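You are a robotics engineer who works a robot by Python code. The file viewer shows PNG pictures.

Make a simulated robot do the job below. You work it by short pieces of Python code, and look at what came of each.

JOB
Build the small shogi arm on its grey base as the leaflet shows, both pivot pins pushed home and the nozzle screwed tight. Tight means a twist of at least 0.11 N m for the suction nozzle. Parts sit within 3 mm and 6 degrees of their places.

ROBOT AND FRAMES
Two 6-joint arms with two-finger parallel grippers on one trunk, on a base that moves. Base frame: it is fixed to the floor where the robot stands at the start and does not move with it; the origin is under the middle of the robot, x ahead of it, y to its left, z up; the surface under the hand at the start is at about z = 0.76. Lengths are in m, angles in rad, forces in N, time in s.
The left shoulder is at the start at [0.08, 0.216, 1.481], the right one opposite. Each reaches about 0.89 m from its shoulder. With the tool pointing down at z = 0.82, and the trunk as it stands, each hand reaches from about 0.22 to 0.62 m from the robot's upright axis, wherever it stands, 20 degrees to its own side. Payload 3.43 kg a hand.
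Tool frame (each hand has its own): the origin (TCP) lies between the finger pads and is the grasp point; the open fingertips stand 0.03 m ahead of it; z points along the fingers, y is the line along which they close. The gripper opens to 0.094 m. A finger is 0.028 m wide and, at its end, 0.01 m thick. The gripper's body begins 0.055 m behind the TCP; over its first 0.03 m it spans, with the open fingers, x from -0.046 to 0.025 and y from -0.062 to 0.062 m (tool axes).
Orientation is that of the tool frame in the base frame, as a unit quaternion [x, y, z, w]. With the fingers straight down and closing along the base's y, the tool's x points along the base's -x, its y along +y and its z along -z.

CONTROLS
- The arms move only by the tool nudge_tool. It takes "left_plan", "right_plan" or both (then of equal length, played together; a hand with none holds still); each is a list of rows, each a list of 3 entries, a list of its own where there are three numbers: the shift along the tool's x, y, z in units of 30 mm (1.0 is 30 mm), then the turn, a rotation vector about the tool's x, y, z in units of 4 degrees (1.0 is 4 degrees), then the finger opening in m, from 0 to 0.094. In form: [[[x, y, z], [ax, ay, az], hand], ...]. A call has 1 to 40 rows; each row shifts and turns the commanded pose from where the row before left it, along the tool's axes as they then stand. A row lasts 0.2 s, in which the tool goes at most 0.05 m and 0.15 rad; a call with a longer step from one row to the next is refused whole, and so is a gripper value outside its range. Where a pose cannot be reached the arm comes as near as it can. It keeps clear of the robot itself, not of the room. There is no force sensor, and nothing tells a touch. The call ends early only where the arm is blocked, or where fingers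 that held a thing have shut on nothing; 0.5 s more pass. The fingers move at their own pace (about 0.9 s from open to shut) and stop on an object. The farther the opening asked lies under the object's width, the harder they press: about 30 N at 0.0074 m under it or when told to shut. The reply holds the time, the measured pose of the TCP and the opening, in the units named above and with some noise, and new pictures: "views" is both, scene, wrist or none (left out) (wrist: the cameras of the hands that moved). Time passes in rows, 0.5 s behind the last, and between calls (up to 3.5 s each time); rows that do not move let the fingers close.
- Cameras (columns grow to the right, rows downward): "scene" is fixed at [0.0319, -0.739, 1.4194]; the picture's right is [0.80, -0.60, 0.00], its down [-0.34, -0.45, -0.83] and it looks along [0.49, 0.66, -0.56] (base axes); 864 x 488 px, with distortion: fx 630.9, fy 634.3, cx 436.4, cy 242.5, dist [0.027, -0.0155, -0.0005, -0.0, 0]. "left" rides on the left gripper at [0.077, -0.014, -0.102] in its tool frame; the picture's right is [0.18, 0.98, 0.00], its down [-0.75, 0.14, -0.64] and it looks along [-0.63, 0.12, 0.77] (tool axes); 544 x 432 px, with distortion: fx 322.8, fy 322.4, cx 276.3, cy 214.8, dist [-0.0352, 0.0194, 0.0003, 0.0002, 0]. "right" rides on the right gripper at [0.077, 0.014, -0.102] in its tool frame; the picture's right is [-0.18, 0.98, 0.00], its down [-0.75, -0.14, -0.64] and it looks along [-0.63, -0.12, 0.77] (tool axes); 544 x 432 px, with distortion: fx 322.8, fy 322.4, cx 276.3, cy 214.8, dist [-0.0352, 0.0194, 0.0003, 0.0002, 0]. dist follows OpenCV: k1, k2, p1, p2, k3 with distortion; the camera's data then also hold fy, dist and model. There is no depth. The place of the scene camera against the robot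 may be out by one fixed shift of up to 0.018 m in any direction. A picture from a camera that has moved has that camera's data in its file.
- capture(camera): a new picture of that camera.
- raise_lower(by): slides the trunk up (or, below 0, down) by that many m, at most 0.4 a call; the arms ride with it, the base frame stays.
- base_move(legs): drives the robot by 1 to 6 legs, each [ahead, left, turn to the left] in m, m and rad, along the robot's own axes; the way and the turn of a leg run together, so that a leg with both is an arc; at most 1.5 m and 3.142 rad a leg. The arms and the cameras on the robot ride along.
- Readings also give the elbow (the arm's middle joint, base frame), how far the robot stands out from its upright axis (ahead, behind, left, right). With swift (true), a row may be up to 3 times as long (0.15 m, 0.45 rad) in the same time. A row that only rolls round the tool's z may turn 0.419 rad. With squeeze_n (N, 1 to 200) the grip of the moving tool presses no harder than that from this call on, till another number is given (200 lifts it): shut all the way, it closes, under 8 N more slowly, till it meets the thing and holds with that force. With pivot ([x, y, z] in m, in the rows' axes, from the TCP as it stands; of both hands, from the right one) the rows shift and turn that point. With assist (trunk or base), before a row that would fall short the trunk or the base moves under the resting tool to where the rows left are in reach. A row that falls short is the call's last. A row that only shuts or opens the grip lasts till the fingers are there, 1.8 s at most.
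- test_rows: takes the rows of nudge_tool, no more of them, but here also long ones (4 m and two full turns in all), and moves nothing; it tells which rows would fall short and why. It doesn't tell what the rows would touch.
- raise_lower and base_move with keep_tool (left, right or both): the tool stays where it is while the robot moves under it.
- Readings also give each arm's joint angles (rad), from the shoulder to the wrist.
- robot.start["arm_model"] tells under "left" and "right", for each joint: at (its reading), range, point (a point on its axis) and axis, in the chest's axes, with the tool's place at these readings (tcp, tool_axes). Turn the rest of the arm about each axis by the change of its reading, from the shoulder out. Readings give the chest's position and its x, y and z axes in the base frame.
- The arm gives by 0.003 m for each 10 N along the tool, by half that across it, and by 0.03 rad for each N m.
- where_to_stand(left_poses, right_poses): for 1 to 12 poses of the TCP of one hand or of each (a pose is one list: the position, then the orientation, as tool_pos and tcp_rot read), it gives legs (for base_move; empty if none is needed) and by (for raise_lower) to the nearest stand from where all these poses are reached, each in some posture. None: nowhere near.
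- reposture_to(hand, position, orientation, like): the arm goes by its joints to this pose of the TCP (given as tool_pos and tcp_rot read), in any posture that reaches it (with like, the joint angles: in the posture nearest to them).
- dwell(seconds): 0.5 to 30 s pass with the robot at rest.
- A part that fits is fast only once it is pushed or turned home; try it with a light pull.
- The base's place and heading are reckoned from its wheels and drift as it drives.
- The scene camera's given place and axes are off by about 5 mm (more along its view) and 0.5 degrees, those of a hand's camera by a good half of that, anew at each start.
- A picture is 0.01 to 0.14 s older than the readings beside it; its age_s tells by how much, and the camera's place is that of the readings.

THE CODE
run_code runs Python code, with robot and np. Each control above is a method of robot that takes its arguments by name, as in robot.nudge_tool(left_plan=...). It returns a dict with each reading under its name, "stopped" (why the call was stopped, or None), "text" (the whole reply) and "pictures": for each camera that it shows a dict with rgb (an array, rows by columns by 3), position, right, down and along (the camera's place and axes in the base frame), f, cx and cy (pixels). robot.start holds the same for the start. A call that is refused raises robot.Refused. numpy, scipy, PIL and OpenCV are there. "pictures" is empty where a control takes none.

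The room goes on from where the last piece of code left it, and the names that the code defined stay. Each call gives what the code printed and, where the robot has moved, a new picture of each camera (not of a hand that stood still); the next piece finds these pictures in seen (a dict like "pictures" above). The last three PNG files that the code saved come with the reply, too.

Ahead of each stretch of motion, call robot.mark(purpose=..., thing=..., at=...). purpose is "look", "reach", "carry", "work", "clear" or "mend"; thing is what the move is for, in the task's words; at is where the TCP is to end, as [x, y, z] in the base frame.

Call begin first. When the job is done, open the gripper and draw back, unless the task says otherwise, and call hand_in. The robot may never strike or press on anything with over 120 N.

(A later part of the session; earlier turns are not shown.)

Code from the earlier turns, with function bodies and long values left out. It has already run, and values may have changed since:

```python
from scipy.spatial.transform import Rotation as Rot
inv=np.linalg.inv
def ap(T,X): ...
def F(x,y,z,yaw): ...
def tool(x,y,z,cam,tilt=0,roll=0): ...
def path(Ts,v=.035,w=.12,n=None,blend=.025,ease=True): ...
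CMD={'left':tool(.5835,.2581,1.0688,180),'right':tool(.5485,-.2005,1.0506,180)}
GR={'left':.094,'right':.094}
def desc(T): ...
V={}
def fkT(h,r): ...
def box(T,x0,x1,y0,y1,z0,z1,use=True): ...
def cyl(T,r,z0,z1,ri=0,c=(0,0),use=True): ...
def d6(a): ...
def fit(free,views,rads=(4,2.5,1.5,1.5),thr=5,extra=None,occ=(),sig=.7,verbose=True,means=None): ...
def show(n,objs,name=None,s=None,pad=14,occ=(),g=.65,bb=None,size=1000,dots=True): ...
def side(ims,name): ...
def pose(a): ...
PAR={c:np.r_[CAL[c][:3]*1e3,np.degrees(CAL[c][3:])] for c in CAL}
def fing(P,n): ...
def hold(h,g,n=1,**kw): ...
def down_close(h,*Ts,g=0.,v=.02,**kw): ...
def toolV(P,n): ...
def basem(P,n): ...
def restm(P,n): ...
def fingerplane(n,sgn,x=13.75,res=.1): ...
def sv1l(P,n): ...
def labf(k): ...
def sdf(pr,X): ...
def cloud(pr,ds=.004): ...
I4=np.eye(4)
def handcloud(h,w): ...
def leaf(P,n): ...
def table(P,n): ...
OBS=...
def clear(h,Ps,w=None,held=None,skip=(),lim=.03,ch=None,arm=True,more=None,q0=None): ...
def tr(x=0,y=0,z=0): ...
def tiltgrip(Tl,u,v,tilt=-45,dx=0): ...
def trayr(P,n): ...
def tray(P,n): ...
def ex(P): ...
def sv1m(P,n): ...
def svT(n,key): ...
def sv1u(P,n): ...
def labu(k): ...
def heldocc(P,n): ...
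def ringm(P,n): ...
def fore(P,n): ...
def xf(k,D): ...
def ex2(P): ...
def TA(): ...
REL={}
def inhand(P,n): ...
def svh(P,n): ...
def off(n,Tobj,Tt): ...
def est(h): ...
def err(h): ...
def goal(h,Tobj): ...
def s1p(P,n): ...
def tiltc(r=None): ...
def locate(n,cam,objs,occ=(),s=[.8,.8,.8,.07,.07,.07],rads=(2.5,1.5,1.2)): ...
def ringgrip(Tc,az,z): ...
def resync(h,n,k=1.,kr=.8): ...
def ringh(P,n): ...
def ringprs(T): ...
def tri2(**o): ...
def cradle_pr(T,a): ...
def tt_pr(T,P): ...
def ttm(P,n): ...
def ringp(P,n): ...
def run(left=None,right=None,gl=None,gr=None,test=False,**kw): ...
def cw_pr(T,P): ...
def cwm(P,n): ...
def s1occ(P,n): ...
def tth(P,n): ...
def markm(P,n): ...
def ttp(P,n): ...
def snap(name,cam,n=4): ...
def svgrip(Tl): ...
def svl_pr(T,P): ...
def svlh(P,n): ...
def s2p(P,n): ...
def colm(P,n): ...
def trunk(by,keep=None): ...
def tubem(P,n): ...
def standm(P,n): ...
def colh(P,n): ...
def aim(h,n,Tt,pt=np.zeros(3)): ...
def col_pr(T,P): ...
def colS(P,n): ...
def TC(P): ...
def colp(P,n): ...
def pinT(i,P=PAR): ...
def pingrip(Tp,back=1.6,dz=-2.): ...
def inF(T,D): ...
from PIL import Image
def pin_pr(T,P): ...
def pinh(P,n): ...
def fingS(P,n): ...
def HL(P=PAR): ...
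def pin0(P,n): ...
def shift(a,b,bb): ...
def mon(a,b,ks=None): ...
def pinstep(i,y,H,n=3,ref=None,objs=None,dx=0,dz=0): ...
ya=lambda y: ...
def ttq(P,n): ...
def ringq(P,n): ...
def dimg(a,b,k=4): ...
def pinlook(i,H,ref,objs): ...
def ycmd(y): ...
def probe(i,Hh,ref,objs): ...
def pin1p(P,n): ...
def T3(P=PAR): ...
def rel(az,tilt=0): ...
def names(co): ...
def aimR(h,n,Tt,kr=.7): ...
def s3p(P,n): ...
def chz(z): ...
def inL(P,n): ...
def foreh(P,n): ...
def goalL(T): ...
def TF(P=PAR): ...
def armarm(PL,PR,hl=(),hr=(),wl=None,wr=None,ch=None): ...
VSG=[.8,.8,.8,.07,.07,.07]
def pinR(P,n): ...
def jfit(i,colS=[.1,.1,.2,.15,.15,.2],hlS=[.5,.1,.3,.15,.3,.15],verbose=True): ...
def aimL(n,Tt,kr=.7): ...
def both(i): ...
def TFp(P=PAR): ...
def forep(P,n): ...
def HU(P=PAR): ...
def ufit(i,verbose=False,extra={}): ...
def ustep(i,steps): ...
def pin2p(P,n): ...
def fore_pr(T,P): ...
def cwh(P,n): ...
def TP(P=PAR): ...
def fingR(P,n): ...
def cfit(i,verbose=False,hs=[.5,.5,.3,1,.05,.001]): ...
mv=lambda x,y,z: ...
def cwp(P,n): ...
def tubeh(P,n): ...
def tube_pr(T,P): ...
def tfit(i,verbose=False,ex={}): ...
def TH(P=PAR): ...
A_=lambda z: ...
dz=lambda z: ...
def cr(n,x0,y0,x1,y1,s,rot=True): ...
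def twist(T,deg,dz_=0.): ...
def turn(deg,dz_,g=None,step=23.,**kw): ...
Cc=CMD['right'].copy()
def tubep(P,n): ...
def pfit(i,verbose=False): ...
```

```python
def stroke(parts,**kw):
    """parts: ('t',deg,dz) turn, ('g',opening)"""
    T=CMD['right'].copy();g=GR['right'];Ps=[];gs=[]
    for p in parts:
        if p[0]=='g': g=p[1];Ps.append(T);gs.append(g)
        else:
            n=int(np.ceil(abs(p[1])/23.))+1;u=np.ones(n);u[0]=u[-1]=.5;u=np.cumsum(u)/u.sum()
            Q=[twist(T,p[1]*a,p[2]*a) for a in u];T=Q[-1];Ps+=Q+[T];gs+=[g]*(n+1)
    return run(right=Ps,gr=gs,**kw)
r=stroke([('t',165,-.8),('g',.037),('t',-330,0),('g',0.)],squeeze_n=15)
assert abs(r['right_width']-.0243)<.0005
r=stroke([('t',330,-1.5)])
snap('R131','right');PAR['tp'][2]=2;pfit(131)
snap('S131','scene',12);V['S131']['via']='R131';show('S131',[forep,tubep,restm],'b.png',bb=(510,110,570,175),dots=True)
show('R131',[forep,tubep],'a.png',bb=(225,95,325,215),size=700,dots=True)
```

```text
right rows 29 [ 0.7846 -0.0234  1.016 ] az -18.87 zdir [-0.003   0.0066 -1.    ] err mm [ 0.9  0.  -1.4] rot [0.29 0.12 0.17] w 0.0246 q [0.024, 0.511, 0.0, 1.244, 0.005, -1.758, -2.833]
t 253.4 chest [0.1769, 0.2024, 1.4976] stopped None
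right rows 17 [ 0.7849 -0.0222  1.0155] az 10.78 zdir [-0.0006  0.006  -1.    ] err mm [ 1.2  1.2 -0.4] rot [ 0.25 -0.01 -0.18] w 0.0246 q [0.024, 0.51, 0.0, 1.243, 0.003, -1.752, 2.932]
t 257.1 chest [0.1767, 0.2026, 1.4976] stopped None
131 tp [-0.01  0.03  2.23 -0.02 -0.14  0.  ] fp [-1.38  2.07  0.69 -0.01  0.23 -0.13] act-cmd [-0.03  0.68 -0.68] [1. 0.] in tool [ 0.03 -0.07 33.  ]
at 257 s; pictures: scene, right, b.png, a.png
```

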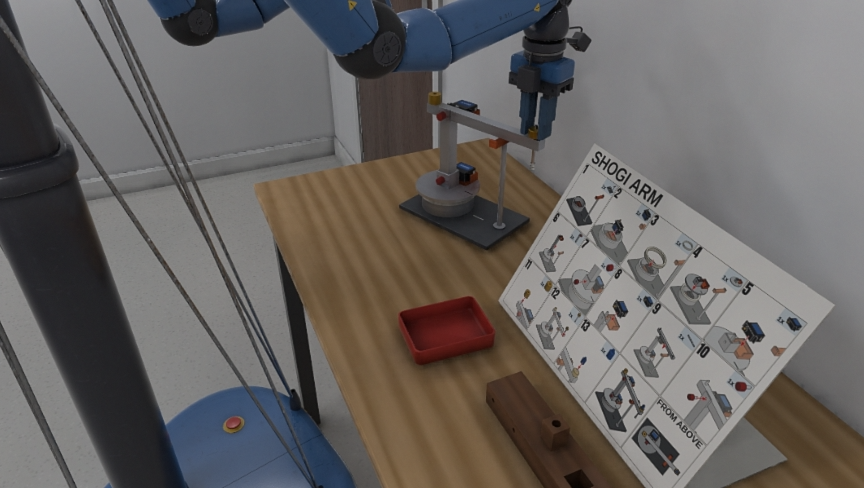

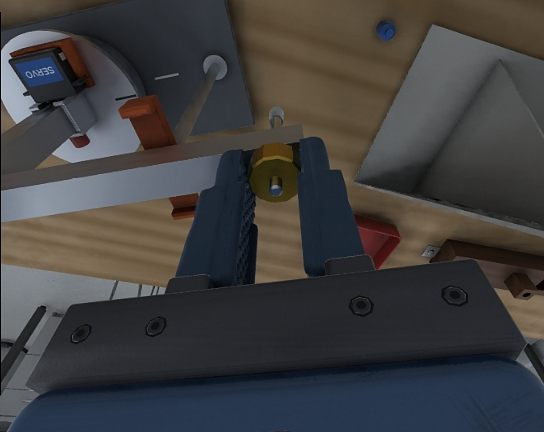

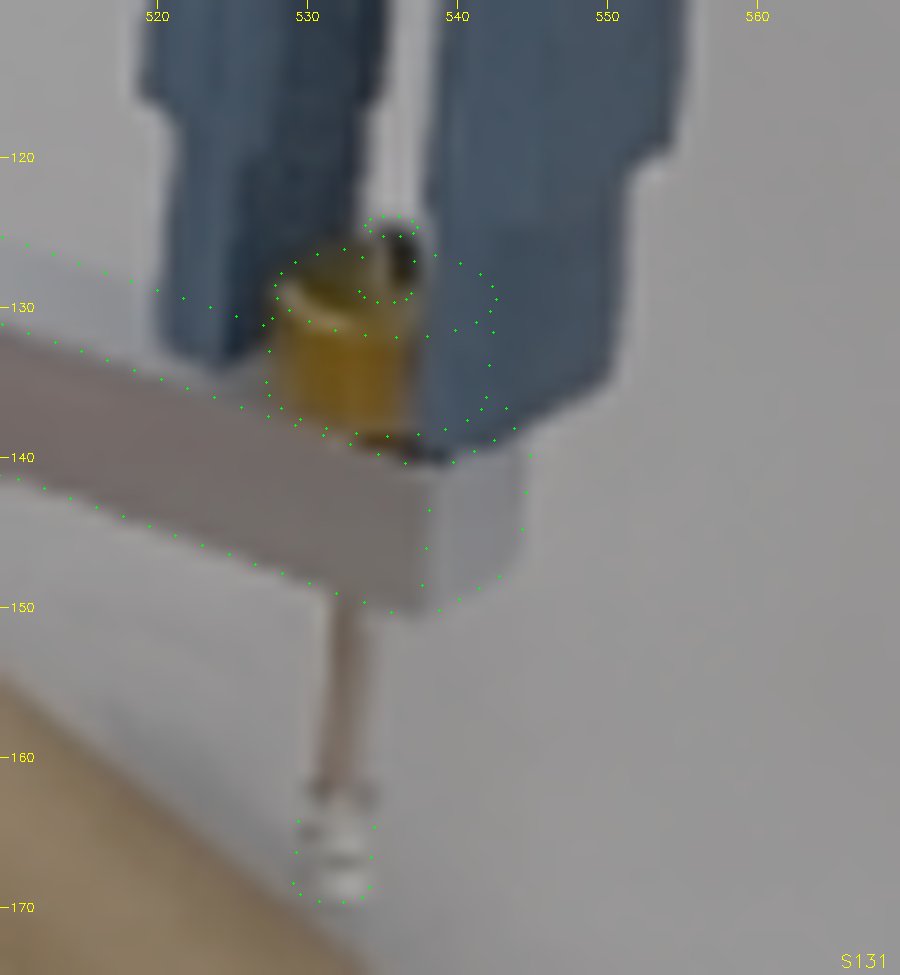

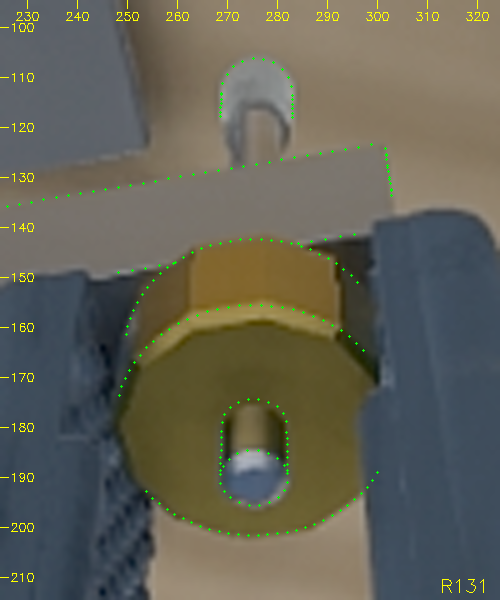

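```python
def stroke(parts,**kw):
    """parts: ('t',deg,dz[,dx,dy]) turn, ('g',opening)"""
    T=CMD['right'].copy();g=GR['right'];Ps=[];gs=[]
    for p in parts:
        if p[0]=='g': g=p[1];Ps.append(T);gs.append(g)
        else:
            n=int(np.ceil(abs(p[1])/23.))+1;u=np.ones(n);u[0]=u[-1]=.5;u=np.cumsum(u)/u.sum();d=TA()[:3,:3]@np.array(list(p[3:5])+[0] if len(p)>3 else [0,0,0.])
            Q=[tr(*(d*a))@twist(T,p[1]*a,p[2]*a) for a in u];T=Q[-1];Ps+=Q+[T];gs+=[g]*(n+1)
    return run(right=Ps,gr=gs,**kw)
r=stroke([('g',.037),('t',-330,0),('g',0.),('t',330,-1.4,1.0,0)],squeeze_n=15)
snap('R132','right');PAR['tp'][2]=1;pfit(132)
show('R132',[forep,tubep],'a.png',bb=(225,95,325,215),size=700,dots=True)
```

```text
right rows 36 [ 0.7844 -0.0226  1.0147] az 11.25 zdir [-0.0028  0.0078 -1.    ] err mm [0.6 1.8 0.2] rot [0.36 0.11 0.28] w 0.0242 q [0.026, 0.51, 0.0, 1.236, 0.007, -1.749, 2.923]
t 265.9 chest [0.1753, 0.2033, 1.4987] stopped None
132 tp [ 0.    0.02  1.1  -0.08 -0.02  0.  ] fp [-0.91  3.35  0.69 -0.1   0.25 -0.46] act-cmd [-0.51  0.97 -0.62] [-2.  3.] in tool [ 0.64 -0.14 32.86]
at 266 s; pictures: scene, a.png
```

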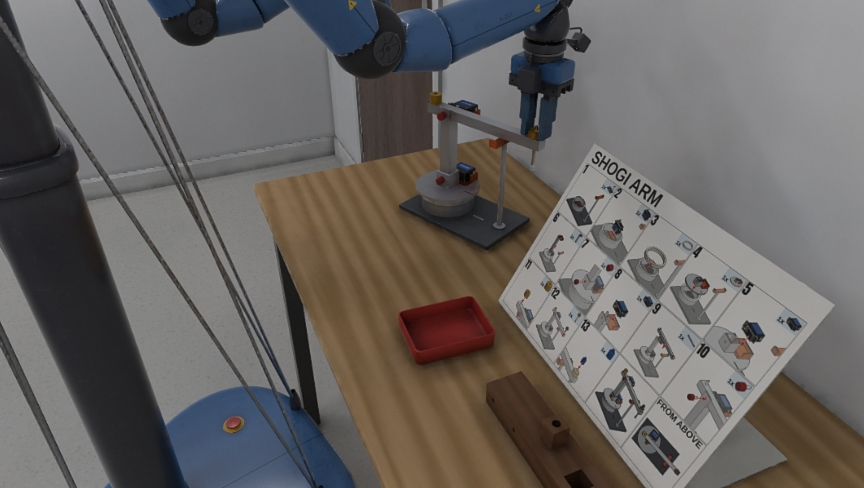

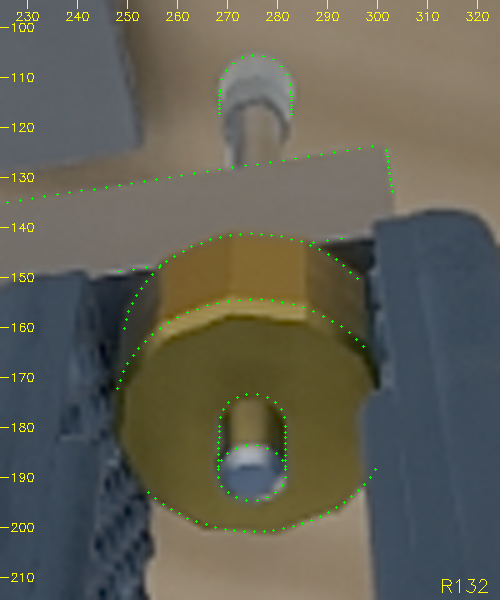

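```python
Cc=CMD['right'].copy()
r=run(right=[twist(Cc,2),twist(Cc,3.8),twist(Cc,3.8)],squeeze_n=15)
snap('R133','right');pfit(133)
side([show(n,[],bb=(245,135,305,205),size=460) for n in ('R131','R132','R133')],'a.png')
for n in ('R128','R131','R132','R133'):
    p=V[n];D=inv(p['cmd']['right'])@fkT('right',p['st']);D2=inv(p['cmd']['right'])@toolV(PAR,n)
    print(n,Rot.from_matrix(D[:3,:3]).as_rotvec().round(4),Rot.from_matrix(D2[:3,:3]).as_rotvec().round(4),p['st']['right_joint angles'])
snap('L133','left');Image.fromarray(cr('L133',215,60,335,280,4,False)).save('b.png')
```

```text
right rows 3 [ 0.7848 -0.0231  1.0147] az 7.68 zdir [-0.0027  0.0098 -0.9999] err mm [1.  1.3 0.2] rot [0.48 0.1  0.51] w 0.0245 q [0.028, 0.513, 0.0, 1.232, 0.009, -1.749, 2.983]
t 266.7 chest [0.1755, 0.2032, 1.4987] stopped None
133 tp [-0.    0.02  1.12 -0.12 -0.07  0.  ] fp [-0.47  3.26  0.69 -0.04  0.24 -0.38] act-cmd [ 0.31  0.7  -0.46] [0. 2.] in tool [ 0.07 -0.07 32.96]
R128 [ 0.0059 -0.0015  0.0009] [ 0.0051  0.0003 -0.0008] [0.026, 0.515, 0.0, 1.237, 0.007, -1.756, 2.929]
R131 [0.0009 0.0023 0.0025] [0.0027 0.0007 0.0026] [0.024, 0.51, 0.0, 1.243, 0.003, -1.752, 2.932]
R132 [ 0.0052 -0.0006 -0.0052] [ 0.0049 -0.0003 -0.0067] [0.026, 0.51, 0.0, 1.236, 0.007, -1.749, 2.923]
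R133 [ 0.0074 -0.0017 -0.0098] [ 0.0069 -0.0008 -0.0095] [0.028, 0.513, 0.0, 1.232, 0.009, -1.749, 2.983]
at 267 s; pictures: scene, right, a.png, b.png
```

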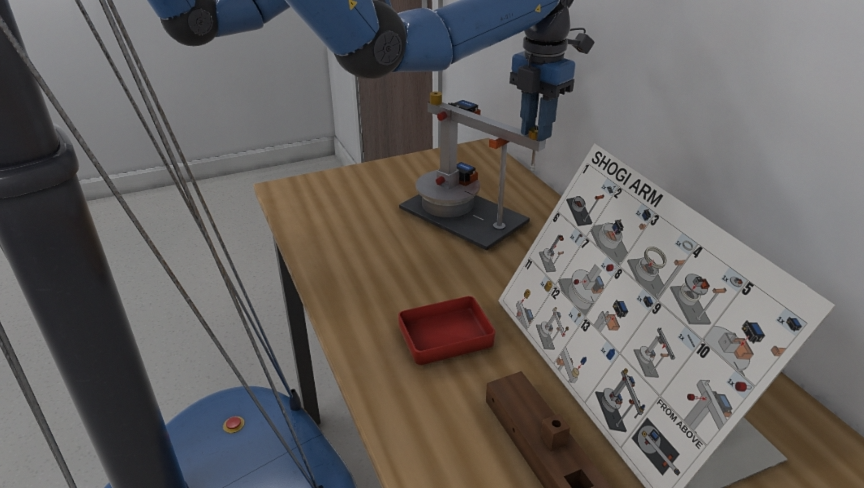

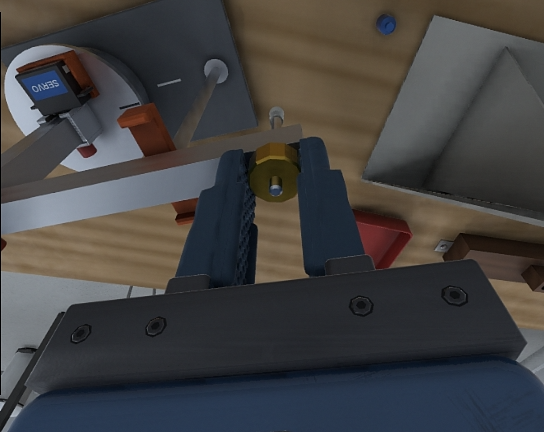

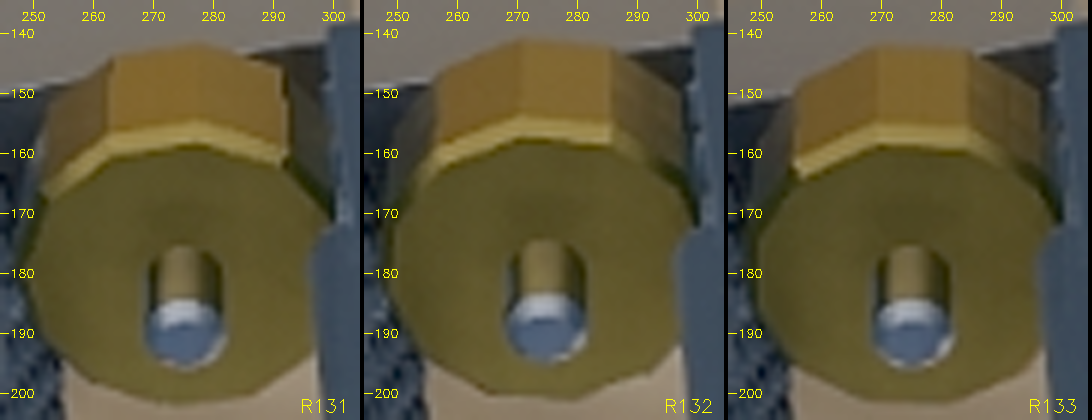

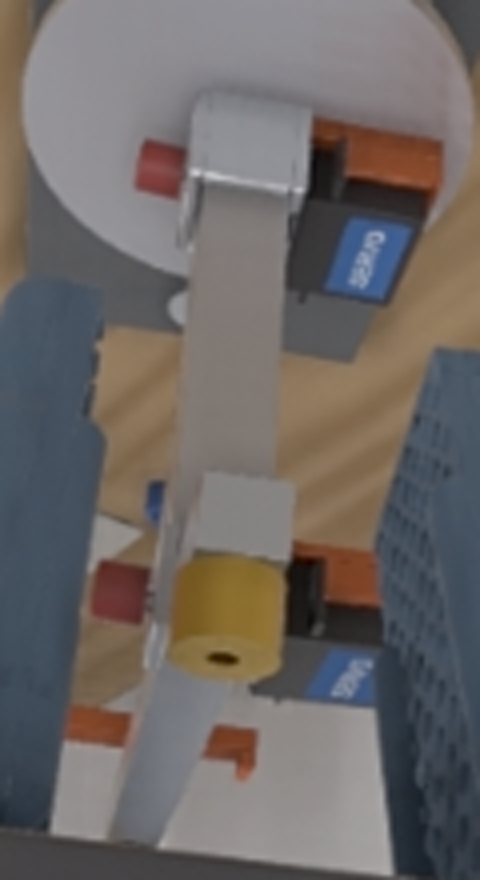

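```python
Cc=CMD['right'].copy()
robot.mark(purpose='clear',thing='suction nozzle',at=tr(0,0,32).dot(Cc)[:3,3].tolist())
Ps=[Cc]+[twist(Cc,a,z) for a,z in ((-6,5),(-14,12),(-22,20),(-30,27),(-38,32))]
Ps+=[twist(Cc,a,32) for a in (-60,-83,-106,-129,-152,-168,-172,-172)]
r=run(right=Ps,gr=.037,squeeze_n=200)
both(134)
def lfit(i,verbose=True):
    L_='L%d'%i
    sh=shift('L103',L_,(284,190,309,238))[0][0]-shift('L103',L_,(285,85,328,138))[0][0]
    PAR['colp']=np.array([-.2,-.3,3.,-.13-sh*.33,-.05,-.4]);PAR['fp']=np.array([-.2,.3,.7,-.26,.24,0.])
    for _ in range(2): fit({'v'+L_:VSG,'colp':[.03,.03,.03,.4,.2,.3],'fp':[.05,.15,.03,.1,.05,.4],'cwp':[.2,.3,.3,.2,.2,.001],'p2':[.1,2,.1,.01,.01,.01],'p1':[.1,2,.1,.01,.01,.01]},{L_:[basem,ttp,s2p,colp,s3p,forep,restm,cwp,pin2p,pin1p]},occ=[fing],rads=(3,2,1.5,1.2),verbose=verbose and _==1)
PAR['p2'][1]=-2.5;lfit(134)
off(0,TFp(),TA());off(0,TH(),TA())
side([show('L121',[],bb=(228,185,273,230),size=500),show('L134',[pin2p],bb=(228,185,273,230),size=500,dots=True)],'a.png')
side([show('L121',[],bb=(240,80,285,125),size=500),show('L134',[pin1p],bb=(240,80,285,125),size=500,dots=True)],'b.png')
```

```text
right rows 14 [ 0.7845 -0.0247  1.0462] az 179.31 zdir [-0.004  0.002 -1.   ] err mm [ 0.7 -0.3 -0.3] rot [0.03 0.18 0.15] w 0.0376 q [0.024, 0.522, 0.0, 1.318, 0.003, -1.841, -0.009]
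t 270.1 chest [0.1766, 0.202, 1.4985] stopped None
{'L134': (1086, 0.2)}
  vL134 [ 0.58  0.02 -0.66  0.01  0.1  -0.02] +- [0.3  0.34 0.2  0.05 0.05 0.05]
  colp [-0.2  -0.28  3.   -1.05  0.07 -0.82] +- [0.03 0.03 0.03 0.06 0.09 0.19]
  fp [-0.2   0.34  0.7  -0.17  0.27  0.19] +- [0.05 0.1  0.03 0.1  0.05 0.19]
  cwp [ 0.14 -0.56  0.5   0.24  0.03  0.  ] +- [0.19 0.15 0.17 0.19 0.2  0.  ]
  p2 [-0.28 -2.19 -0.42  0.    0.   -0.  ] +- [0.1  0.17 0.1  0.01 0.01 0.01]
  p1 [-0.03 -1.84 -0.33  0.   -0.   -0.  ] +- [0.1  0.29 0.1  0.01 0.01 0.01]
offset in target frame mm [ -0.14   2.51 191.79] deg [-1.22  0.34 -0.35]
offset in target frame mm [199.74   1.68 209.07] deg [-1.22  0.34 -0.35]
at 270 s; pictures: scene, right, a.png, b.png
```

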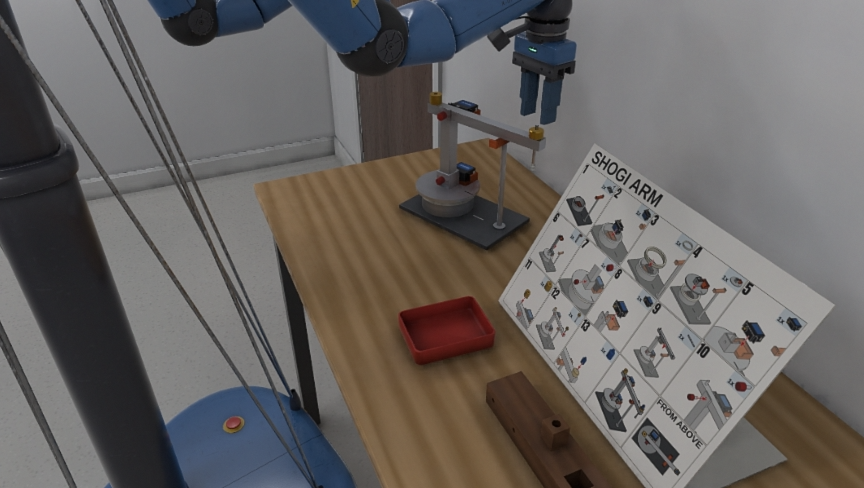

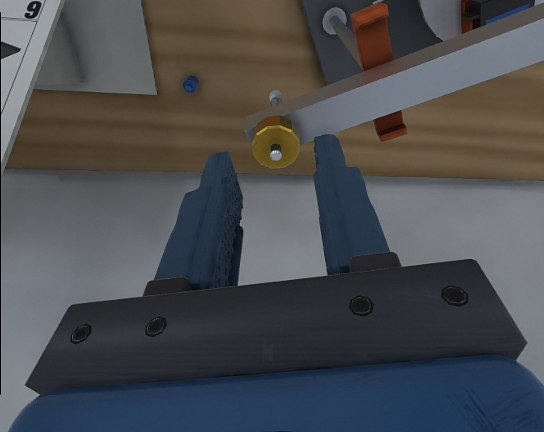

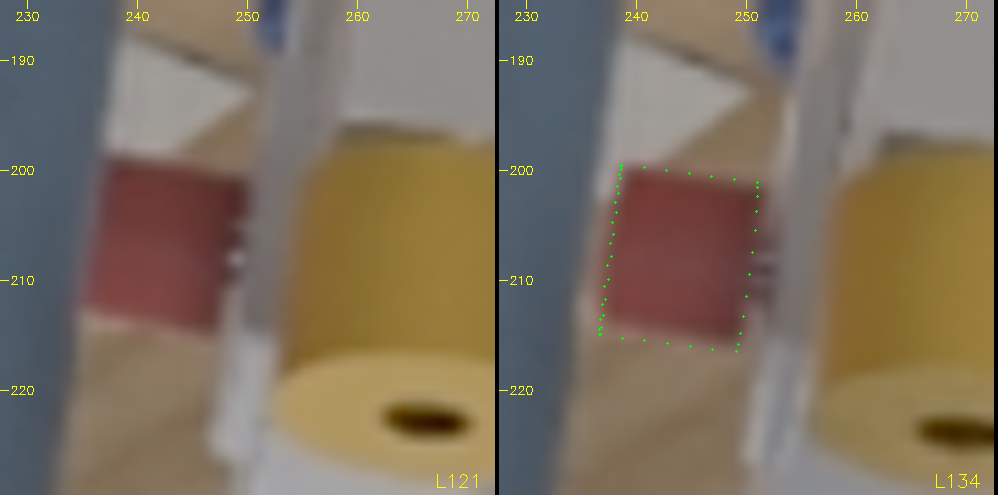

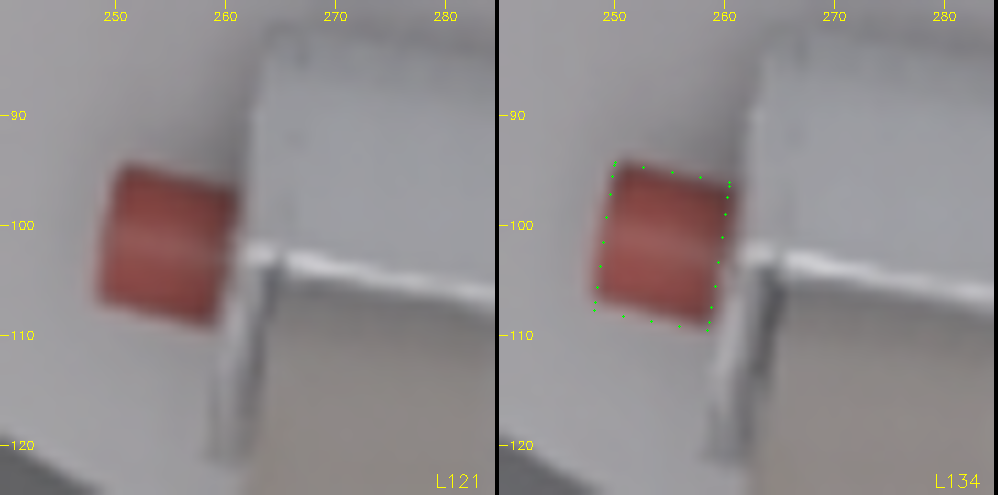

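```python
OBS['tube']=tubep
PAR['cap']=np.array([805.2,-126.9,760.3,0]);PAR['cpd']=np.array([8.,16.,3.5,7.])
def cap_pr(T,P):
    a=P['cpd'];return [cyl(T,a[0],0,a[1]),cyl(T,a[2],a[1],a[1]+a[3])]
def capm(P,n): return cap_pr(pose(P['cap']),P)
fit({'vR134':VSG},{'R134':[basem,restm,ttp]},occ=[fing,forep],rads=(3,1.5,1.2),verbose=False)
for _ in range(2): fit({'cap':[3,3,.3,.001],'cpd':[2,3,1,2]},{n:[capm] for n in ['R97','R102','R115','R124','R125','R129','R131','R132','R89','R134']},rads=(3,2,1.5,1.2))
side([show(n,[capm],size=330,pad=8,dots=True) for n in ('R97','R129','R131')],'a.png')
print('foot corner',tri2(R128=(431,27),R125=(155,108)),'wedge',tri2(R128=(510,50),R125=(78,92)))
show('R128',[leaf],'b.png',bb=(330,0,544,260),dots=True)
show('L97',[leaf],'c.png',bb=(60,50,260,270),dots=True)
```

```text
{'R97': (36, 0.25), 'R102': (38, 0.23), 'R115': (38, 0.21), 'R124': (36, 0.2), 'R125': (47, 0.16), 'R129': (47, 0.27), 'R131': (45, 0.28), 'R132': (45, 0.17), 'R89': (34, 0.18), 'R134': (42, 0.15)}
  cap [ 804.42 -126.48  759.68    0.  ] +- [0.07 0.09 0.22 0.  ]
  cpd [ 7.27 15.18  3.17  6.37] +- [0.06 0.29 0.08 0.27]
{'R97': (36, 0.2), 'R102': (38, 0.17), 'R115': (38, 0.19), 'R124': (37, 0.21), 'R125': (46, 0.16), 'R129': (48, 0.27), 'R131': (45, 0.26), 'R132': (45, 0.17), 'R89': (36, 0.19), 'R134': (42, 0.15)}
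  cap [ 804.44 -126.52  759.33    0.  ] +- [0.06 0.09 0.22 0.  ]
  cpd [ 7.25 15.49  3.17  6.32] +- [0.06 0.29 0.08 0.27]
foot corner [ 0.8085 -0.173   0.7623] wedge [ 0.7788 -0.2881  0.7111]
at 270 s; pictures: a.png, b.png, c.png
```

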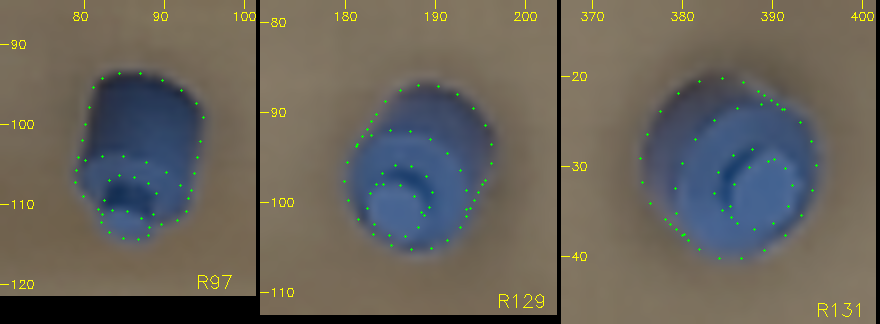

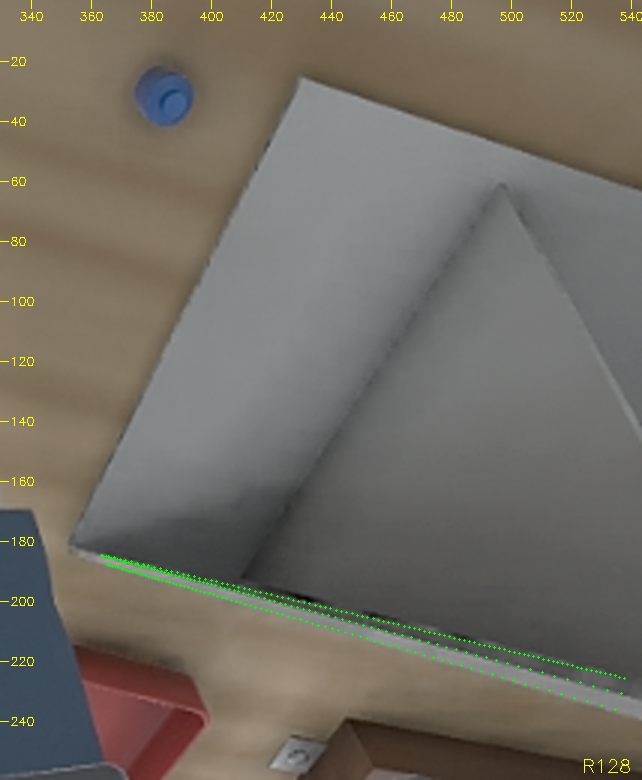

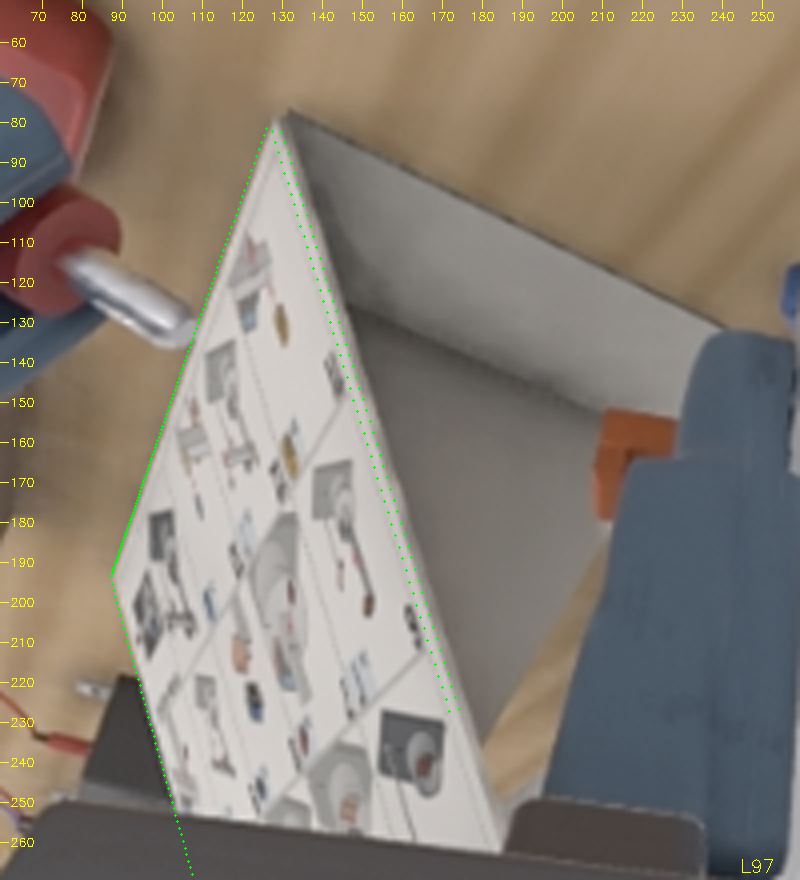

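```python
PAR['cap'][2]=760.2;PAR['cpd']=np.array([7.25,15.,3.17,6.1])
def wedge(P,n):
    T=F(.6206,-.1301,.7603,-13.5);return [box(T,0,195,-420,0,0,3),box(T,60,185,-340,-75,0,100),box(T,120,165,-340,-75,0,210)]
OBS['wedge']=wedge
def capgrip(Tc,az,t):
    G=tool(0,0,0,az,t);e=np.array([np.cos(np.radians(az)),np.sin(np.radians(az)),0]);G[:3,3]=Tc[:3,3]+e*.003+[0,0,.003]-ap(G,[.014,0,.03]);return G
import io,contextlib
for t in (25,33,42,52):
    for az in (140,150,160,170):
        print(t,az,end=' ');G=capgrip(pose(PAR['cap']),az,t)
        f=io.StringIO()
        with contextlib.redirect_stdout(f): clear('right',[G],w=.032,lim=.06,skip=['table'])
        print(f.getvalue().replace('np.float64','').replace(', 0)',')').split('qmin')[0].replace('\n',' ')[:170],f.getvalue().split('ik err')[1][:8],f.getvalue().split('last')[1].strip())
```

```text
25 140 clear: {'body-fore': ((6.7)), 'body-tube': ((12.2)), 'fing-wedge': ((17.3)), 'arm-fore': ((18.6)), 'arm-tube': ((19.2)), 'body-leaf': ((28.5)), 'cam-tube': ((38.3)), 'arm  0.0210  [ 0.13  0.64  0.22 -0.46 -0.5   0.93]
25 150 clear: {'fing-wedge': ((18.6)), 'body-fore': ((20.2)), 'body-leaf': ((21.5)), 'body-tube': ((27.1)), 'arm-fore': ((27.2)), 'arm-tube': ((29.3)), 'arm-leaf': ((32.4)), 'ca  0.0168  [ 0.15  0.63  0.22 -0.34 -0.44  0.65]
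25 160 clear: {'body-leaf': ((13.6)), 'fing-wedge': ((19.8)), 'arm-leaf': ((21.7)), 'body-fore': ((33.2)), 'body-tube': ((36.1)), 'arm-fore': ((37.3)), 'arm-tube': ((40.5)), 'ca  0.0143  [ 0.18  0.63  0.22 -0.17 -0.4   0.31]
25 170 clear: {'body-leaf': ((1.2)), 'arm-leaf': ((11.4)), 'fing-wedge': ((19.8)), 'body-tube': ((38.3)), 'cam-leaf': ((40.2)), 'body-fore': ((45.4)), 'arm-fore': ((48.5)), 'arm  0.0136  [ 0.21  0.63  0.22  0.04 -0.39 -0.06]
33 140 clear: {'body-fore': ((16.4)), 'body-tube': ((18.8)), 'fing-wedge': ((19.8)), 'arm-tube': ((25.6)), 'arm-fore': ((27.1)), 'body-leaf': ((28.1)), 'body-rest': ((35.7)), 'a  0.0159  [ 0.09  0.61  0.22 -0.77 -0.43  1.25]
33 150 clear: {'body-leaf': ((18.1)), 'fing-wedge': ((20.0)), 'body-fore': ((31.3)), 'body-tube': ((32.5)), 'arm-fore': ((36.8)), 'arm-tube': ((37.4)), 'arm-leaf': ((45.2)), 'ar  0.0100  [ 0.13  0.6   0.22 -0.66 -0.33  0.97]
33 160 clear: {'body-leaf': ((15.2)), 'fing-wedge': ((20.1)), 'arm-leaf': ((30.9)), 'body-tube': ((33.2)), 'body-fore': ((45.5)), 'arm-fore': ((48.6)), 'arm-tube': ((51.1))}   i  0.0064  [ 0.17  0.59  0.22 -0.39 -0.26  0.53]
33 170 clear: {'body-leaf': ((0.2)), 'arm-leaf': ((17.6)), 'fing-wedge': ((19.8)), 'body-tube': ((38.7)), 'cam-leaf': ((39.1)), 'body-wedge': ((56.6)), 'body-fore': ((58.8))}     0.0055  [ 0.21  0.59  0.22  0.09 -0.23 -0.11]
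42 140 clear: {'fing-wedge': ((21.5)), 'body-tube': ((25.7)), 'body-leaf': ((26.7)), 'body-rest': ((31.4)), 'arm-rest': ((32.4)), 'body-fore': ((38.2)), 'cam-base': ((41.5)), 'a  0.0160  [ 0.05  0.56  0.22 -1.21 -0.41  1.69]
42 150 clear: {'body-leaf': ((18.1)), 'fing-wedge': ((20.8)), 'body-tube': ((31.3)), 'cam-base': ((51.8)), 'body-fore': ((51.8)), 'arm-rest': ((52.0)), 'body-wedge': ((56.3)), '  0.0087  [ 0.1   0.55  0.22 -1.28 -0.28  1.6 ]
42 160 clear: {'body-leaf': ((11.3)), 'fing-wedge': ((20.2)), 'body-tube': ((38.2)), 'arm-leaf': ((42.9)), 'body-wedge': ((55.7))}   ik err 0.0041   0.0041  [ 0.16  0.54  0.22 -1.3  -0.13  1.45]
42 170 clear: {'body-leaf': ((-0.3)), 'fing-wedge': ((19.8)), 'arm-leaf': ((27.8)), 'cam-leaf': ((38.2)), 'body-tube': ((49.5)), 'body-wedge': ((55.3)), 'cam-wedge': ((58.8))}    0.0029  [ 0.22  0.54  0.22  0.84 -0.04 -0.86]
52 140 clear: {'cam-base': ((15.2)), 'fing-wedge': ((22.7)), 'body-tube': ((31.2)), 'body-leaf': ((31.2)), 'body-rest': ((43.6)), 'arm-rest': ((43.7)), 'body-wedge': ((51.2)), '  0.0233  [ 0.02  0.52  0.22 -1.63 -0.47  2.11]
52 150 clear: {'body-leaf': ((16.3)), 'fing-wedge': ((21.3)), 'cam-base': ((36.1)), 'body-tube': ((43.9)), 'body-wedge': ((44.9))}   ik err 0.0151   0.0151  [ 0.07  0.5   0.22 -1.91 -0.35  2.23]
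52 160 clear: {'body-leaf': ((8.0)), 'fing-wedge': ((20.3)), 'body-wedge': ((43.6)), 'body-tube': ((55.3)), 'arm-leaf': ((56.5))}   ik err 0.0100   0.0100  [ 0.14  0.49  0.22 -2.42 -0.24  2.56]
52 170 clear: {'body-leaf': ((-1.0)), 'fing-wedge': ((19.7)), 'cam-leaf': ((37.7)), 'arm-leaf': ((41.5)), 'body-wedge': ((43.6)), 'cam-wedge': ((44.4))}   ik err 0.0087   0.0087  [ 0.22  0.48  0.22 -0.16  0.2   0.13]
at 270 s; pictures: none, as the robot has not moved
```

```python
GK=capgrip(pose(PAR['cap']),149,30);print(desc(GK))
hc_=np.vstack(list(handcloud('right',.032).values()))[::2]
near={k:OBS[k](PAR,None) for k in ['leaf','wedge','fore','tube','rest','base']}
def mind(T,X=None):
    Y=ap(T,hc_ if X is None else X);ds={k:min(sdf(p,Y).min() for p in v) for k,v in near.items()};k=min(ds,key=ds.get);return round(ds[k]*1e3,1),k
for dz_ in (25,50,85,130,180):
    res=sorted([(mind(tr(dx,dy,dz_)@GK),dx,dy) for dx in (0,-15,-30,-50,-75,-100) for dy in (0,8,16,25,35,50)],reverse=True)
    print(dz_,[max([r for r in res if r[1]==dx]) for dx in (0,-15,-30,-50,-75,-100)])
```

```text
[ 0.7994 -0.1235  0.7962] az 149.00 zdir [ 0.4286 -0.2575 -0.866 ]
25 [((np.float64(13.0), 'leaf'), 0, 0), ((np.float64(9.9), 'leaf'), -15, 8), ((np.float64(9.0), 'leaf'), -30, 16), ((np.float64(21.2), 'tube'), -50, 50), ((np.float64(24.8), 'leaf'), -75, 50), ((np.float64(30.9), 'leaf'), -100, 50)]
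50 [((np.float64(7.1), 'leaf'), 0, 0), ((np.float64(6.9), 'tube'), -15, 16), ((np.float64(7.4), 'leaf'), -30, 16), ((np.float64(10.7), 'tube'), -50, 35), ((np.float64(29.4), 'leaf'), -75, 50), ((np.float64(41.6), 'leaf'), -100, 50)]
85 [((np.float64(1.2), 'fore'), 0, 0), ((np.float64(0.7), 'fore'), -15, 8), ((np.float64(1.5), 'fore'), -30, 16), ((np.float64(9.8), 'leaf'), -50, 25), ((np.float64(31.4), 'fore'), -75, 35), ((np.float64(41.3), 'leaf'), -100, 50)]
130 [((np.float64(-0.7), 'leaf'), 0, 0), ((np.float64(0.0), 'leaf'), -15, 8), ((np.float64(8.4), 'fore'), -30, 8), ((np.float64(15.4), 'leaf'), -50, 8), ((np.float64(25.2), 'tube'), -75, 35), ((np.float64(40.9), 'leaf'), -100, 50)]
180 [((np.float64(14.6), 'leaf'), 0, 8), ((np.float64(20.6), 'tube'), -15, 8), ((np.float64(24.4), 'tube'), -30, 16), ((np.float64(29.5), 'leaf'), -50, 25), ((np.float64(32.6), 'leaf'), -75, 35), ((np.float64(47.8), 'fore'), -100, 50)]
at 270 s; pictures: none, as the robot has not moved
```

```python
def quiet(*a,**k):
    f=io.StringIO()
    with contextlib.redirect_stdout(f): clear(*a,**k)
    s=f.getvalue().replace('np.float64','');return s.split('\n')[0][:210]+' | '+s.split('ik err')[1].strip()
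for t in (38,44):
    for az in (138,143):
        G=capgrip(pose(PAR['cap']),az,t);e=np.array([np.cos(np.radians(az)),np.sin(np.radians(az)),0])
        Ps=[tr(*(e*s+[0,0,s*.1]))@G for s in (0,15,30,45,60,80,100)]+[tr(*(e*100+[-15,0,z]))@G for z in (40,80,120,160,200)]
        print(t,az,quiet('right',Ps,w=.032,lim=.045,skip=['table'],ch=chz(1.43)))
```

```text
38 138 clear: {'arm-rest': ((15.9), 1), 'body-rest': ((17.9), 8), 'body-tube': ((18.3), 0), 'arm-fore': ((20.4), 0), 'fing-wedge': ((20.9), 0), 'arm-tube': ((22.2), 0), 'body-fore': ((24.9), 0), 'body-leaf': ((28.3),  | 0.0000 qmin [-0.12  0.01  0.85 -0.6  -1.5   0.78] qmax [ 0.05  0.36  1.92 -0.49 -0.76  1.11] last [-0.12  0.04  1.92 -0.49 -1.5   0.78]
38 143 clear: {'fing-wedge': ((20.7), 0), 'body-tube': ((22.0), 2), 'body-leaf': ((22.0), 1), 'arm-rest': ((29.1), 1), 'arm-fore': ((29.5), 0), 'body-rest': ((29.8), 9), 'arm-tube': ((30.9), 0), 'body-fore': ((32.1),  | 0.0000 qmin [-0.08 -0.03  0.89 -0.55 -1.45  0.67] qmax [ 0.07  0.33  1.97 -0.43 -0.72  0.97] last [-0.08  0.    1.97 -0.43 -1.45  0.67]
44 138 clear: {'arm-rest': ((17.0), 0), 'body-rest': ((17.9), 9), 'fing-wedge': ((22.0), 0), 'body-tube': ((24.0), 2), 'body-leaf': ((29.8), 0), 'fing-fore': ((34.0), 11), 'arm-fore': ((34.3), 0), 'fing-tube': ((35.5) | 0.0000 qmin [-0.17 -0.03  0.84 -0.78 -1.41  0.84] qmax [ 0.02  0.33  1.92 -0.58 -0.7   1.25] last [-0.17 -0.    1.92 -0.58 -1.41  0.84]
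44 143 clear: {'fing-wedge': ((21.5), 0), 'body-leaf': ((23.9), 0), 'body-tube': ((29.2), 1), 'body-rest': ((30.2), 9), 'arm-rest': ((30.4), 0), 'cam-base': ((38.1), 0), 'fing-base': ((39.5), 6), 'fing-fore': ((41.4), | 0.0000 qmin [-0.12 -0.07  0.89 -0.71 -1.35  0.73] qmax [ 0.05  0.3   1.97 -0.52 -0.64  1.12] last [-0.12 -0.05  1.97 -0.52 -1.35  0.73]
at 270 s; pictures: none, as the robot has not moved
```

```python
GK=capgrip(pose(PAR['cap']),143,44);e=np.array([np.cos(np.radians(143)),np.sin(np.radians(143)),0]);DZ=68
W1=tr(*(e*100+[-18,0,DZ+45]))@GK
P1=path([CMD['right'],tool(.735,-.035,1.045,172,8),tr(0,0,80)@W1@I4,W1],v=.04,w=.13)
pre=tr(*(e*34+[0,0,8]))@GK
P2=path([tr(0,0,-DZ)@W1,tr(*(e*72+[-4,0,14]))@GK,pre],v=.03)
print(len(P1),quiet('right',P1,w=.037,lim=.045));print(len(P2),quiet('right',P2,w=.034,lim=.045,ch=chz(1.4305)));print(quiet('left',[tr(0,0,-DZ)@CMD['left']],lim=.08,ch=chz(1.4305)))
armarm([tr(0,0,-DZ)@CMD['left']]*len(P2),P2,ch=chz(1.4305));armarm([CMD['left']]*len(P1),P1);run(right=P1,test=True)
```

```text
12 clear: {'fing-tube': ((20.1), 0), 'fing-fore': ((29.7), 5), 'body-rest': ((31.8), 11)} | 0.0000 qmin [-0.12 -0.08  1.41 -0.64 -1.84  0.02] qmax [ 0.04  0.47  1.81 -0.   -0.94  1.03] last [-0.12 -0.05  1.49 -0.64 -0.94  1.03]
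6 clear: {'fing-table': ((10.6), 5), 'body-leaf': ((26.7), 5), 'body-tube': ((30.7), 5), 'fing-wedge': ((36.2), 5), 'arm-rest': ((40.8), 5)} | 0.0000 qmin [-0.11 -0.03  1.07 -0.68 -0.92  1.03] qmax [-0.    0.19  1.45 -0.65 -0.73  1.05] last [-0.    0.19  1.07 -0.68 -0.73  1.04]
clear: {} | 0.0000 qmin [ 0.    0.24  1.69  0.44 -1.83 -1.25] qmax [ 0.    0.24  1.69  0.44 -1.83 -1.25] last [ 0.    0.24  1.69  0.44 -1.83 -1.25]
hand-hand 248.7 @1, arm 243.9 @0
hand-hand 250.6 @9, arm 243.7 @11
every row is in reach
at 270 s; pictures: scene
```

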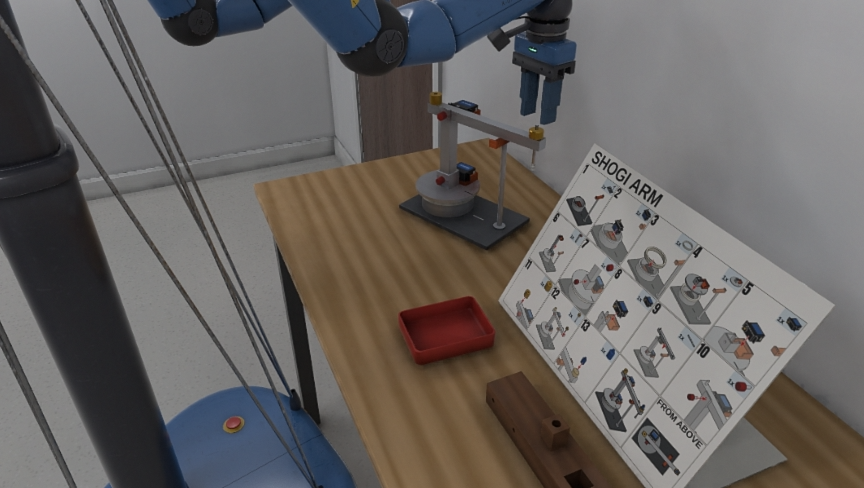

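```python
robot.mark(purpose='reach',thing='blue cap (leaflet step 13)',at=GK[:3,3].tolist())
r=run(right=P1,gr=.034);assert np.abs(err('right')).max()<5
trunk(-DZ*1e-3)
r=run(right=P2+[P2[-1]])
snap('R135','right');fit({'vR135':VSG,'cap':[.3,.3,.1,.001]},{'R135':[capm,basem]},occ=[fing],rads=(6,3,1.5,1.2))
print(((toolV(PAR,'R135')-CMD['right'])[:3,3]*1e3).round(2))
show('R135',[capm],'a.png',bb=(220,120,340,220),dots=True)
```

```text
right rows 12 [ 0.6959 -0.0568  0.9063] az 143.16 zdir [ 0.5564 -0.4128 -0.7211] err mm [ 0.3  1.3 -1.2] rot [ 0.3  -0.04  0.16] w 0.0345 q [-0.12, -0.052, 0.0, 1.487, -0.639, -0.935, 1.025]
t 273.0 chest [0.1762, 0.202, 1.4985] stopped None
t 274.4 chest [0.1758, 0.2033, 1.4304] stopped None
right rows 7 [ 0.7668 -0.0961  0.8018] az 143.10 zdir [ 0.5543 -0.4141 -0.7219] err mm [ 0.5  1.7 -0.7] rot [0.23 0.1  0.1 ] w 0.0345 q [0.002, 0.188, 0.0, 1.073, -0.674, -0.728, 1.038]
t 276.2 chest [0.1758, 0.2034, 1.4304] stopped None
{'R135': (66, 0.14)}
  vR135 [-0.95 -0.2  -0.78  0.   -0.02  0.  ] +- [0.39 0.33 0.58 0.07 0.07 0.07]
  cap [ 804.44 -126.48  760.18    0.  ] +- [0.29 0.29 0.1  0.  ]
[-0.75  0.44  0.05]
at 276 s; pictures: scene, right, left, a.png
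```

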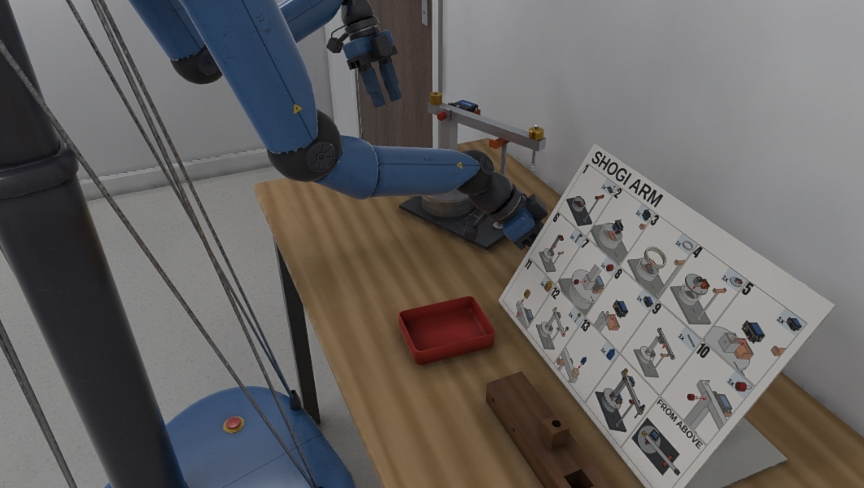

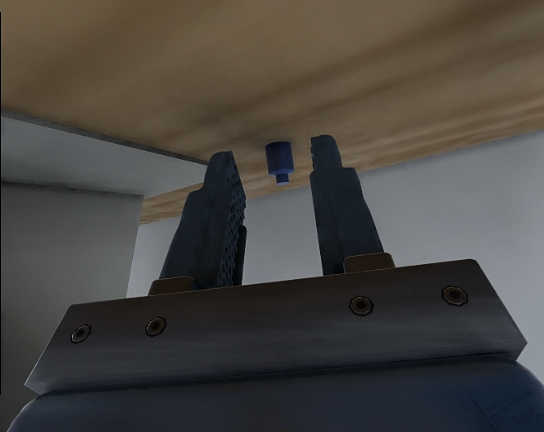

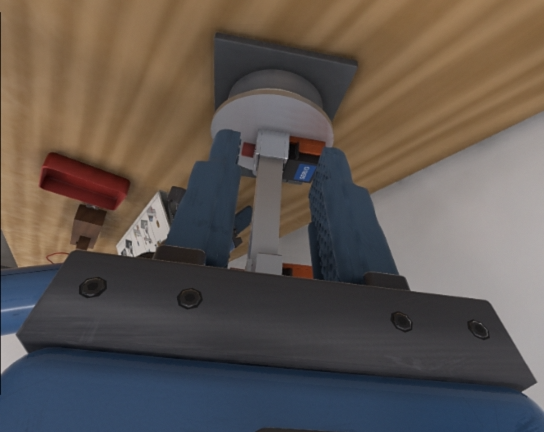

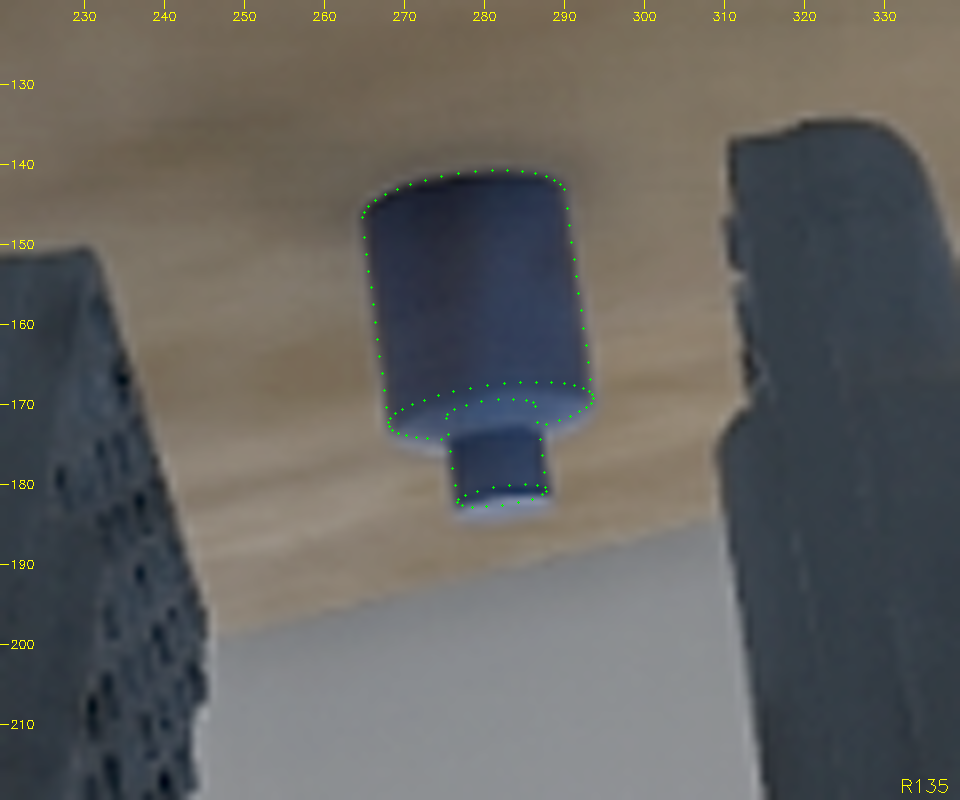

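```python
PAR['cpd']=np.array([7.2,16.,3.1,6.])
fit({'vR135':VSG},{'R135':[capm]},occ=[fing],rads=(2,1.5,1.2),verbose=False)
resync('right','R135',.8,.3);GK=capgrip(pose(PAR['cap']),143,44)
r=down_close('right',GK)
snap('R136','right');fit({'vR136':[.4,.4,.4,.05,.05,.05],'cap':[.7,.7,.05,.001]},{'R136':[capm]},occ=[fing],rads=(3,1.5,1.2))
REL['right']=inv(toolV(PAR,'R136'))@F(*(PAR['cap'][:3]*1e-3),143-180);PAR['h']=np.zeros(6);print((REL['right'][:3,3]*1e3).round(2),((inv(GK)@pose(PAR['cap']))[:3,3]*1e3).round(2))
def caph(P,n): return cap_pr(inhand(P,V[n].get('via',n)),P)
show('R136',[caph],'a.png',bb=(230,115,330,200),dots=True)
PAR['tp']=np.array([0,0,1.1,0,0,0.])
def TK(P=PAR): return TH(P)@d6(P['tp'])@tr(0,0,P['tud'][1])
Tq=F(*TK()[:3,3],160-180);pre=goal('right',Tq@tr(0,0,15));print(desc(pre))
Cc=CMD['right']
Ps=path([Cc,tr(*(e*30+[0,0,6]))@Cc,tr(*(e*80+[-5,0,16]))@Cc,tr(*(e*100+[-20,0,90]))@Cc,tr(-80,0,-15)@goal('right',F(*TK()[:3,3],152-180)),tr(-35,0,14)@pre,pre],v=.036,blend=.018)
print(len(Ps),quiet('right',Ps,held=cap_pr(REL['right'],PAR),lim=.04,skip=['table']));armarm([CMD['left']]*len(Ps),Ps);run(right=Ps,test=True)
```

```text
right rows 6 [ 0.7924 -0.1162  0.7936] az 143.10 zdir [ 0.5543 -0.4141 -0.7219] err mm [-1.   2.  -0.9] rot [0.23 0.1  0.1 ] w 0.0138 q [0.051, 0.304, 0.0, 0.88, -0.71, -0.637, 1.063]
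t 278.1 chest [0.1759, 0.2034, 1.4304] stopped None
{'R136': (46, 0.23)}
  vR136 [-0.57 -0.11 -0.39  0.   -0.02 -0.  ] +- [0.26 0.35 0.31 0.05 0.05 0.05]
  cap [ 804.3  -125.95  760.17    0.  ] +- [0.46 0.45 0.05 0.  ]
[12.76 -0.25 34.32] [14.24  0.34 33.95]
[ 0.7716 -0.0188  1.0411] az 160.04 zdir [ 0.6513 -0.2345 -0.7217]
14 clear: {'held-tube': ((7.0), 13), 'fing-tube': ((9.3), 13), 'body-leaf': ((24.1), 0), 'held-fore': ((27.9), 13), 'body-tube': ((28.2), 0), 'body-rest': ((30.0), 6), 'fing-fore': ((30.2), 13), 'arm-rest': ((32.3 | 0.0000 qmin [-0.19 -0.09  0.94 -0.7  -1.4   0.41] qmax [ 0.04  0.27  2.06 -0.32 -0.67  1.05] last [-0.1   0.13  1.91 -0.32 -1.35  0.41]
hand-hand 239.2 @9, arm 243.4 @7
every row is in reach
at 278 s; pictures: scene, right, a.png
```

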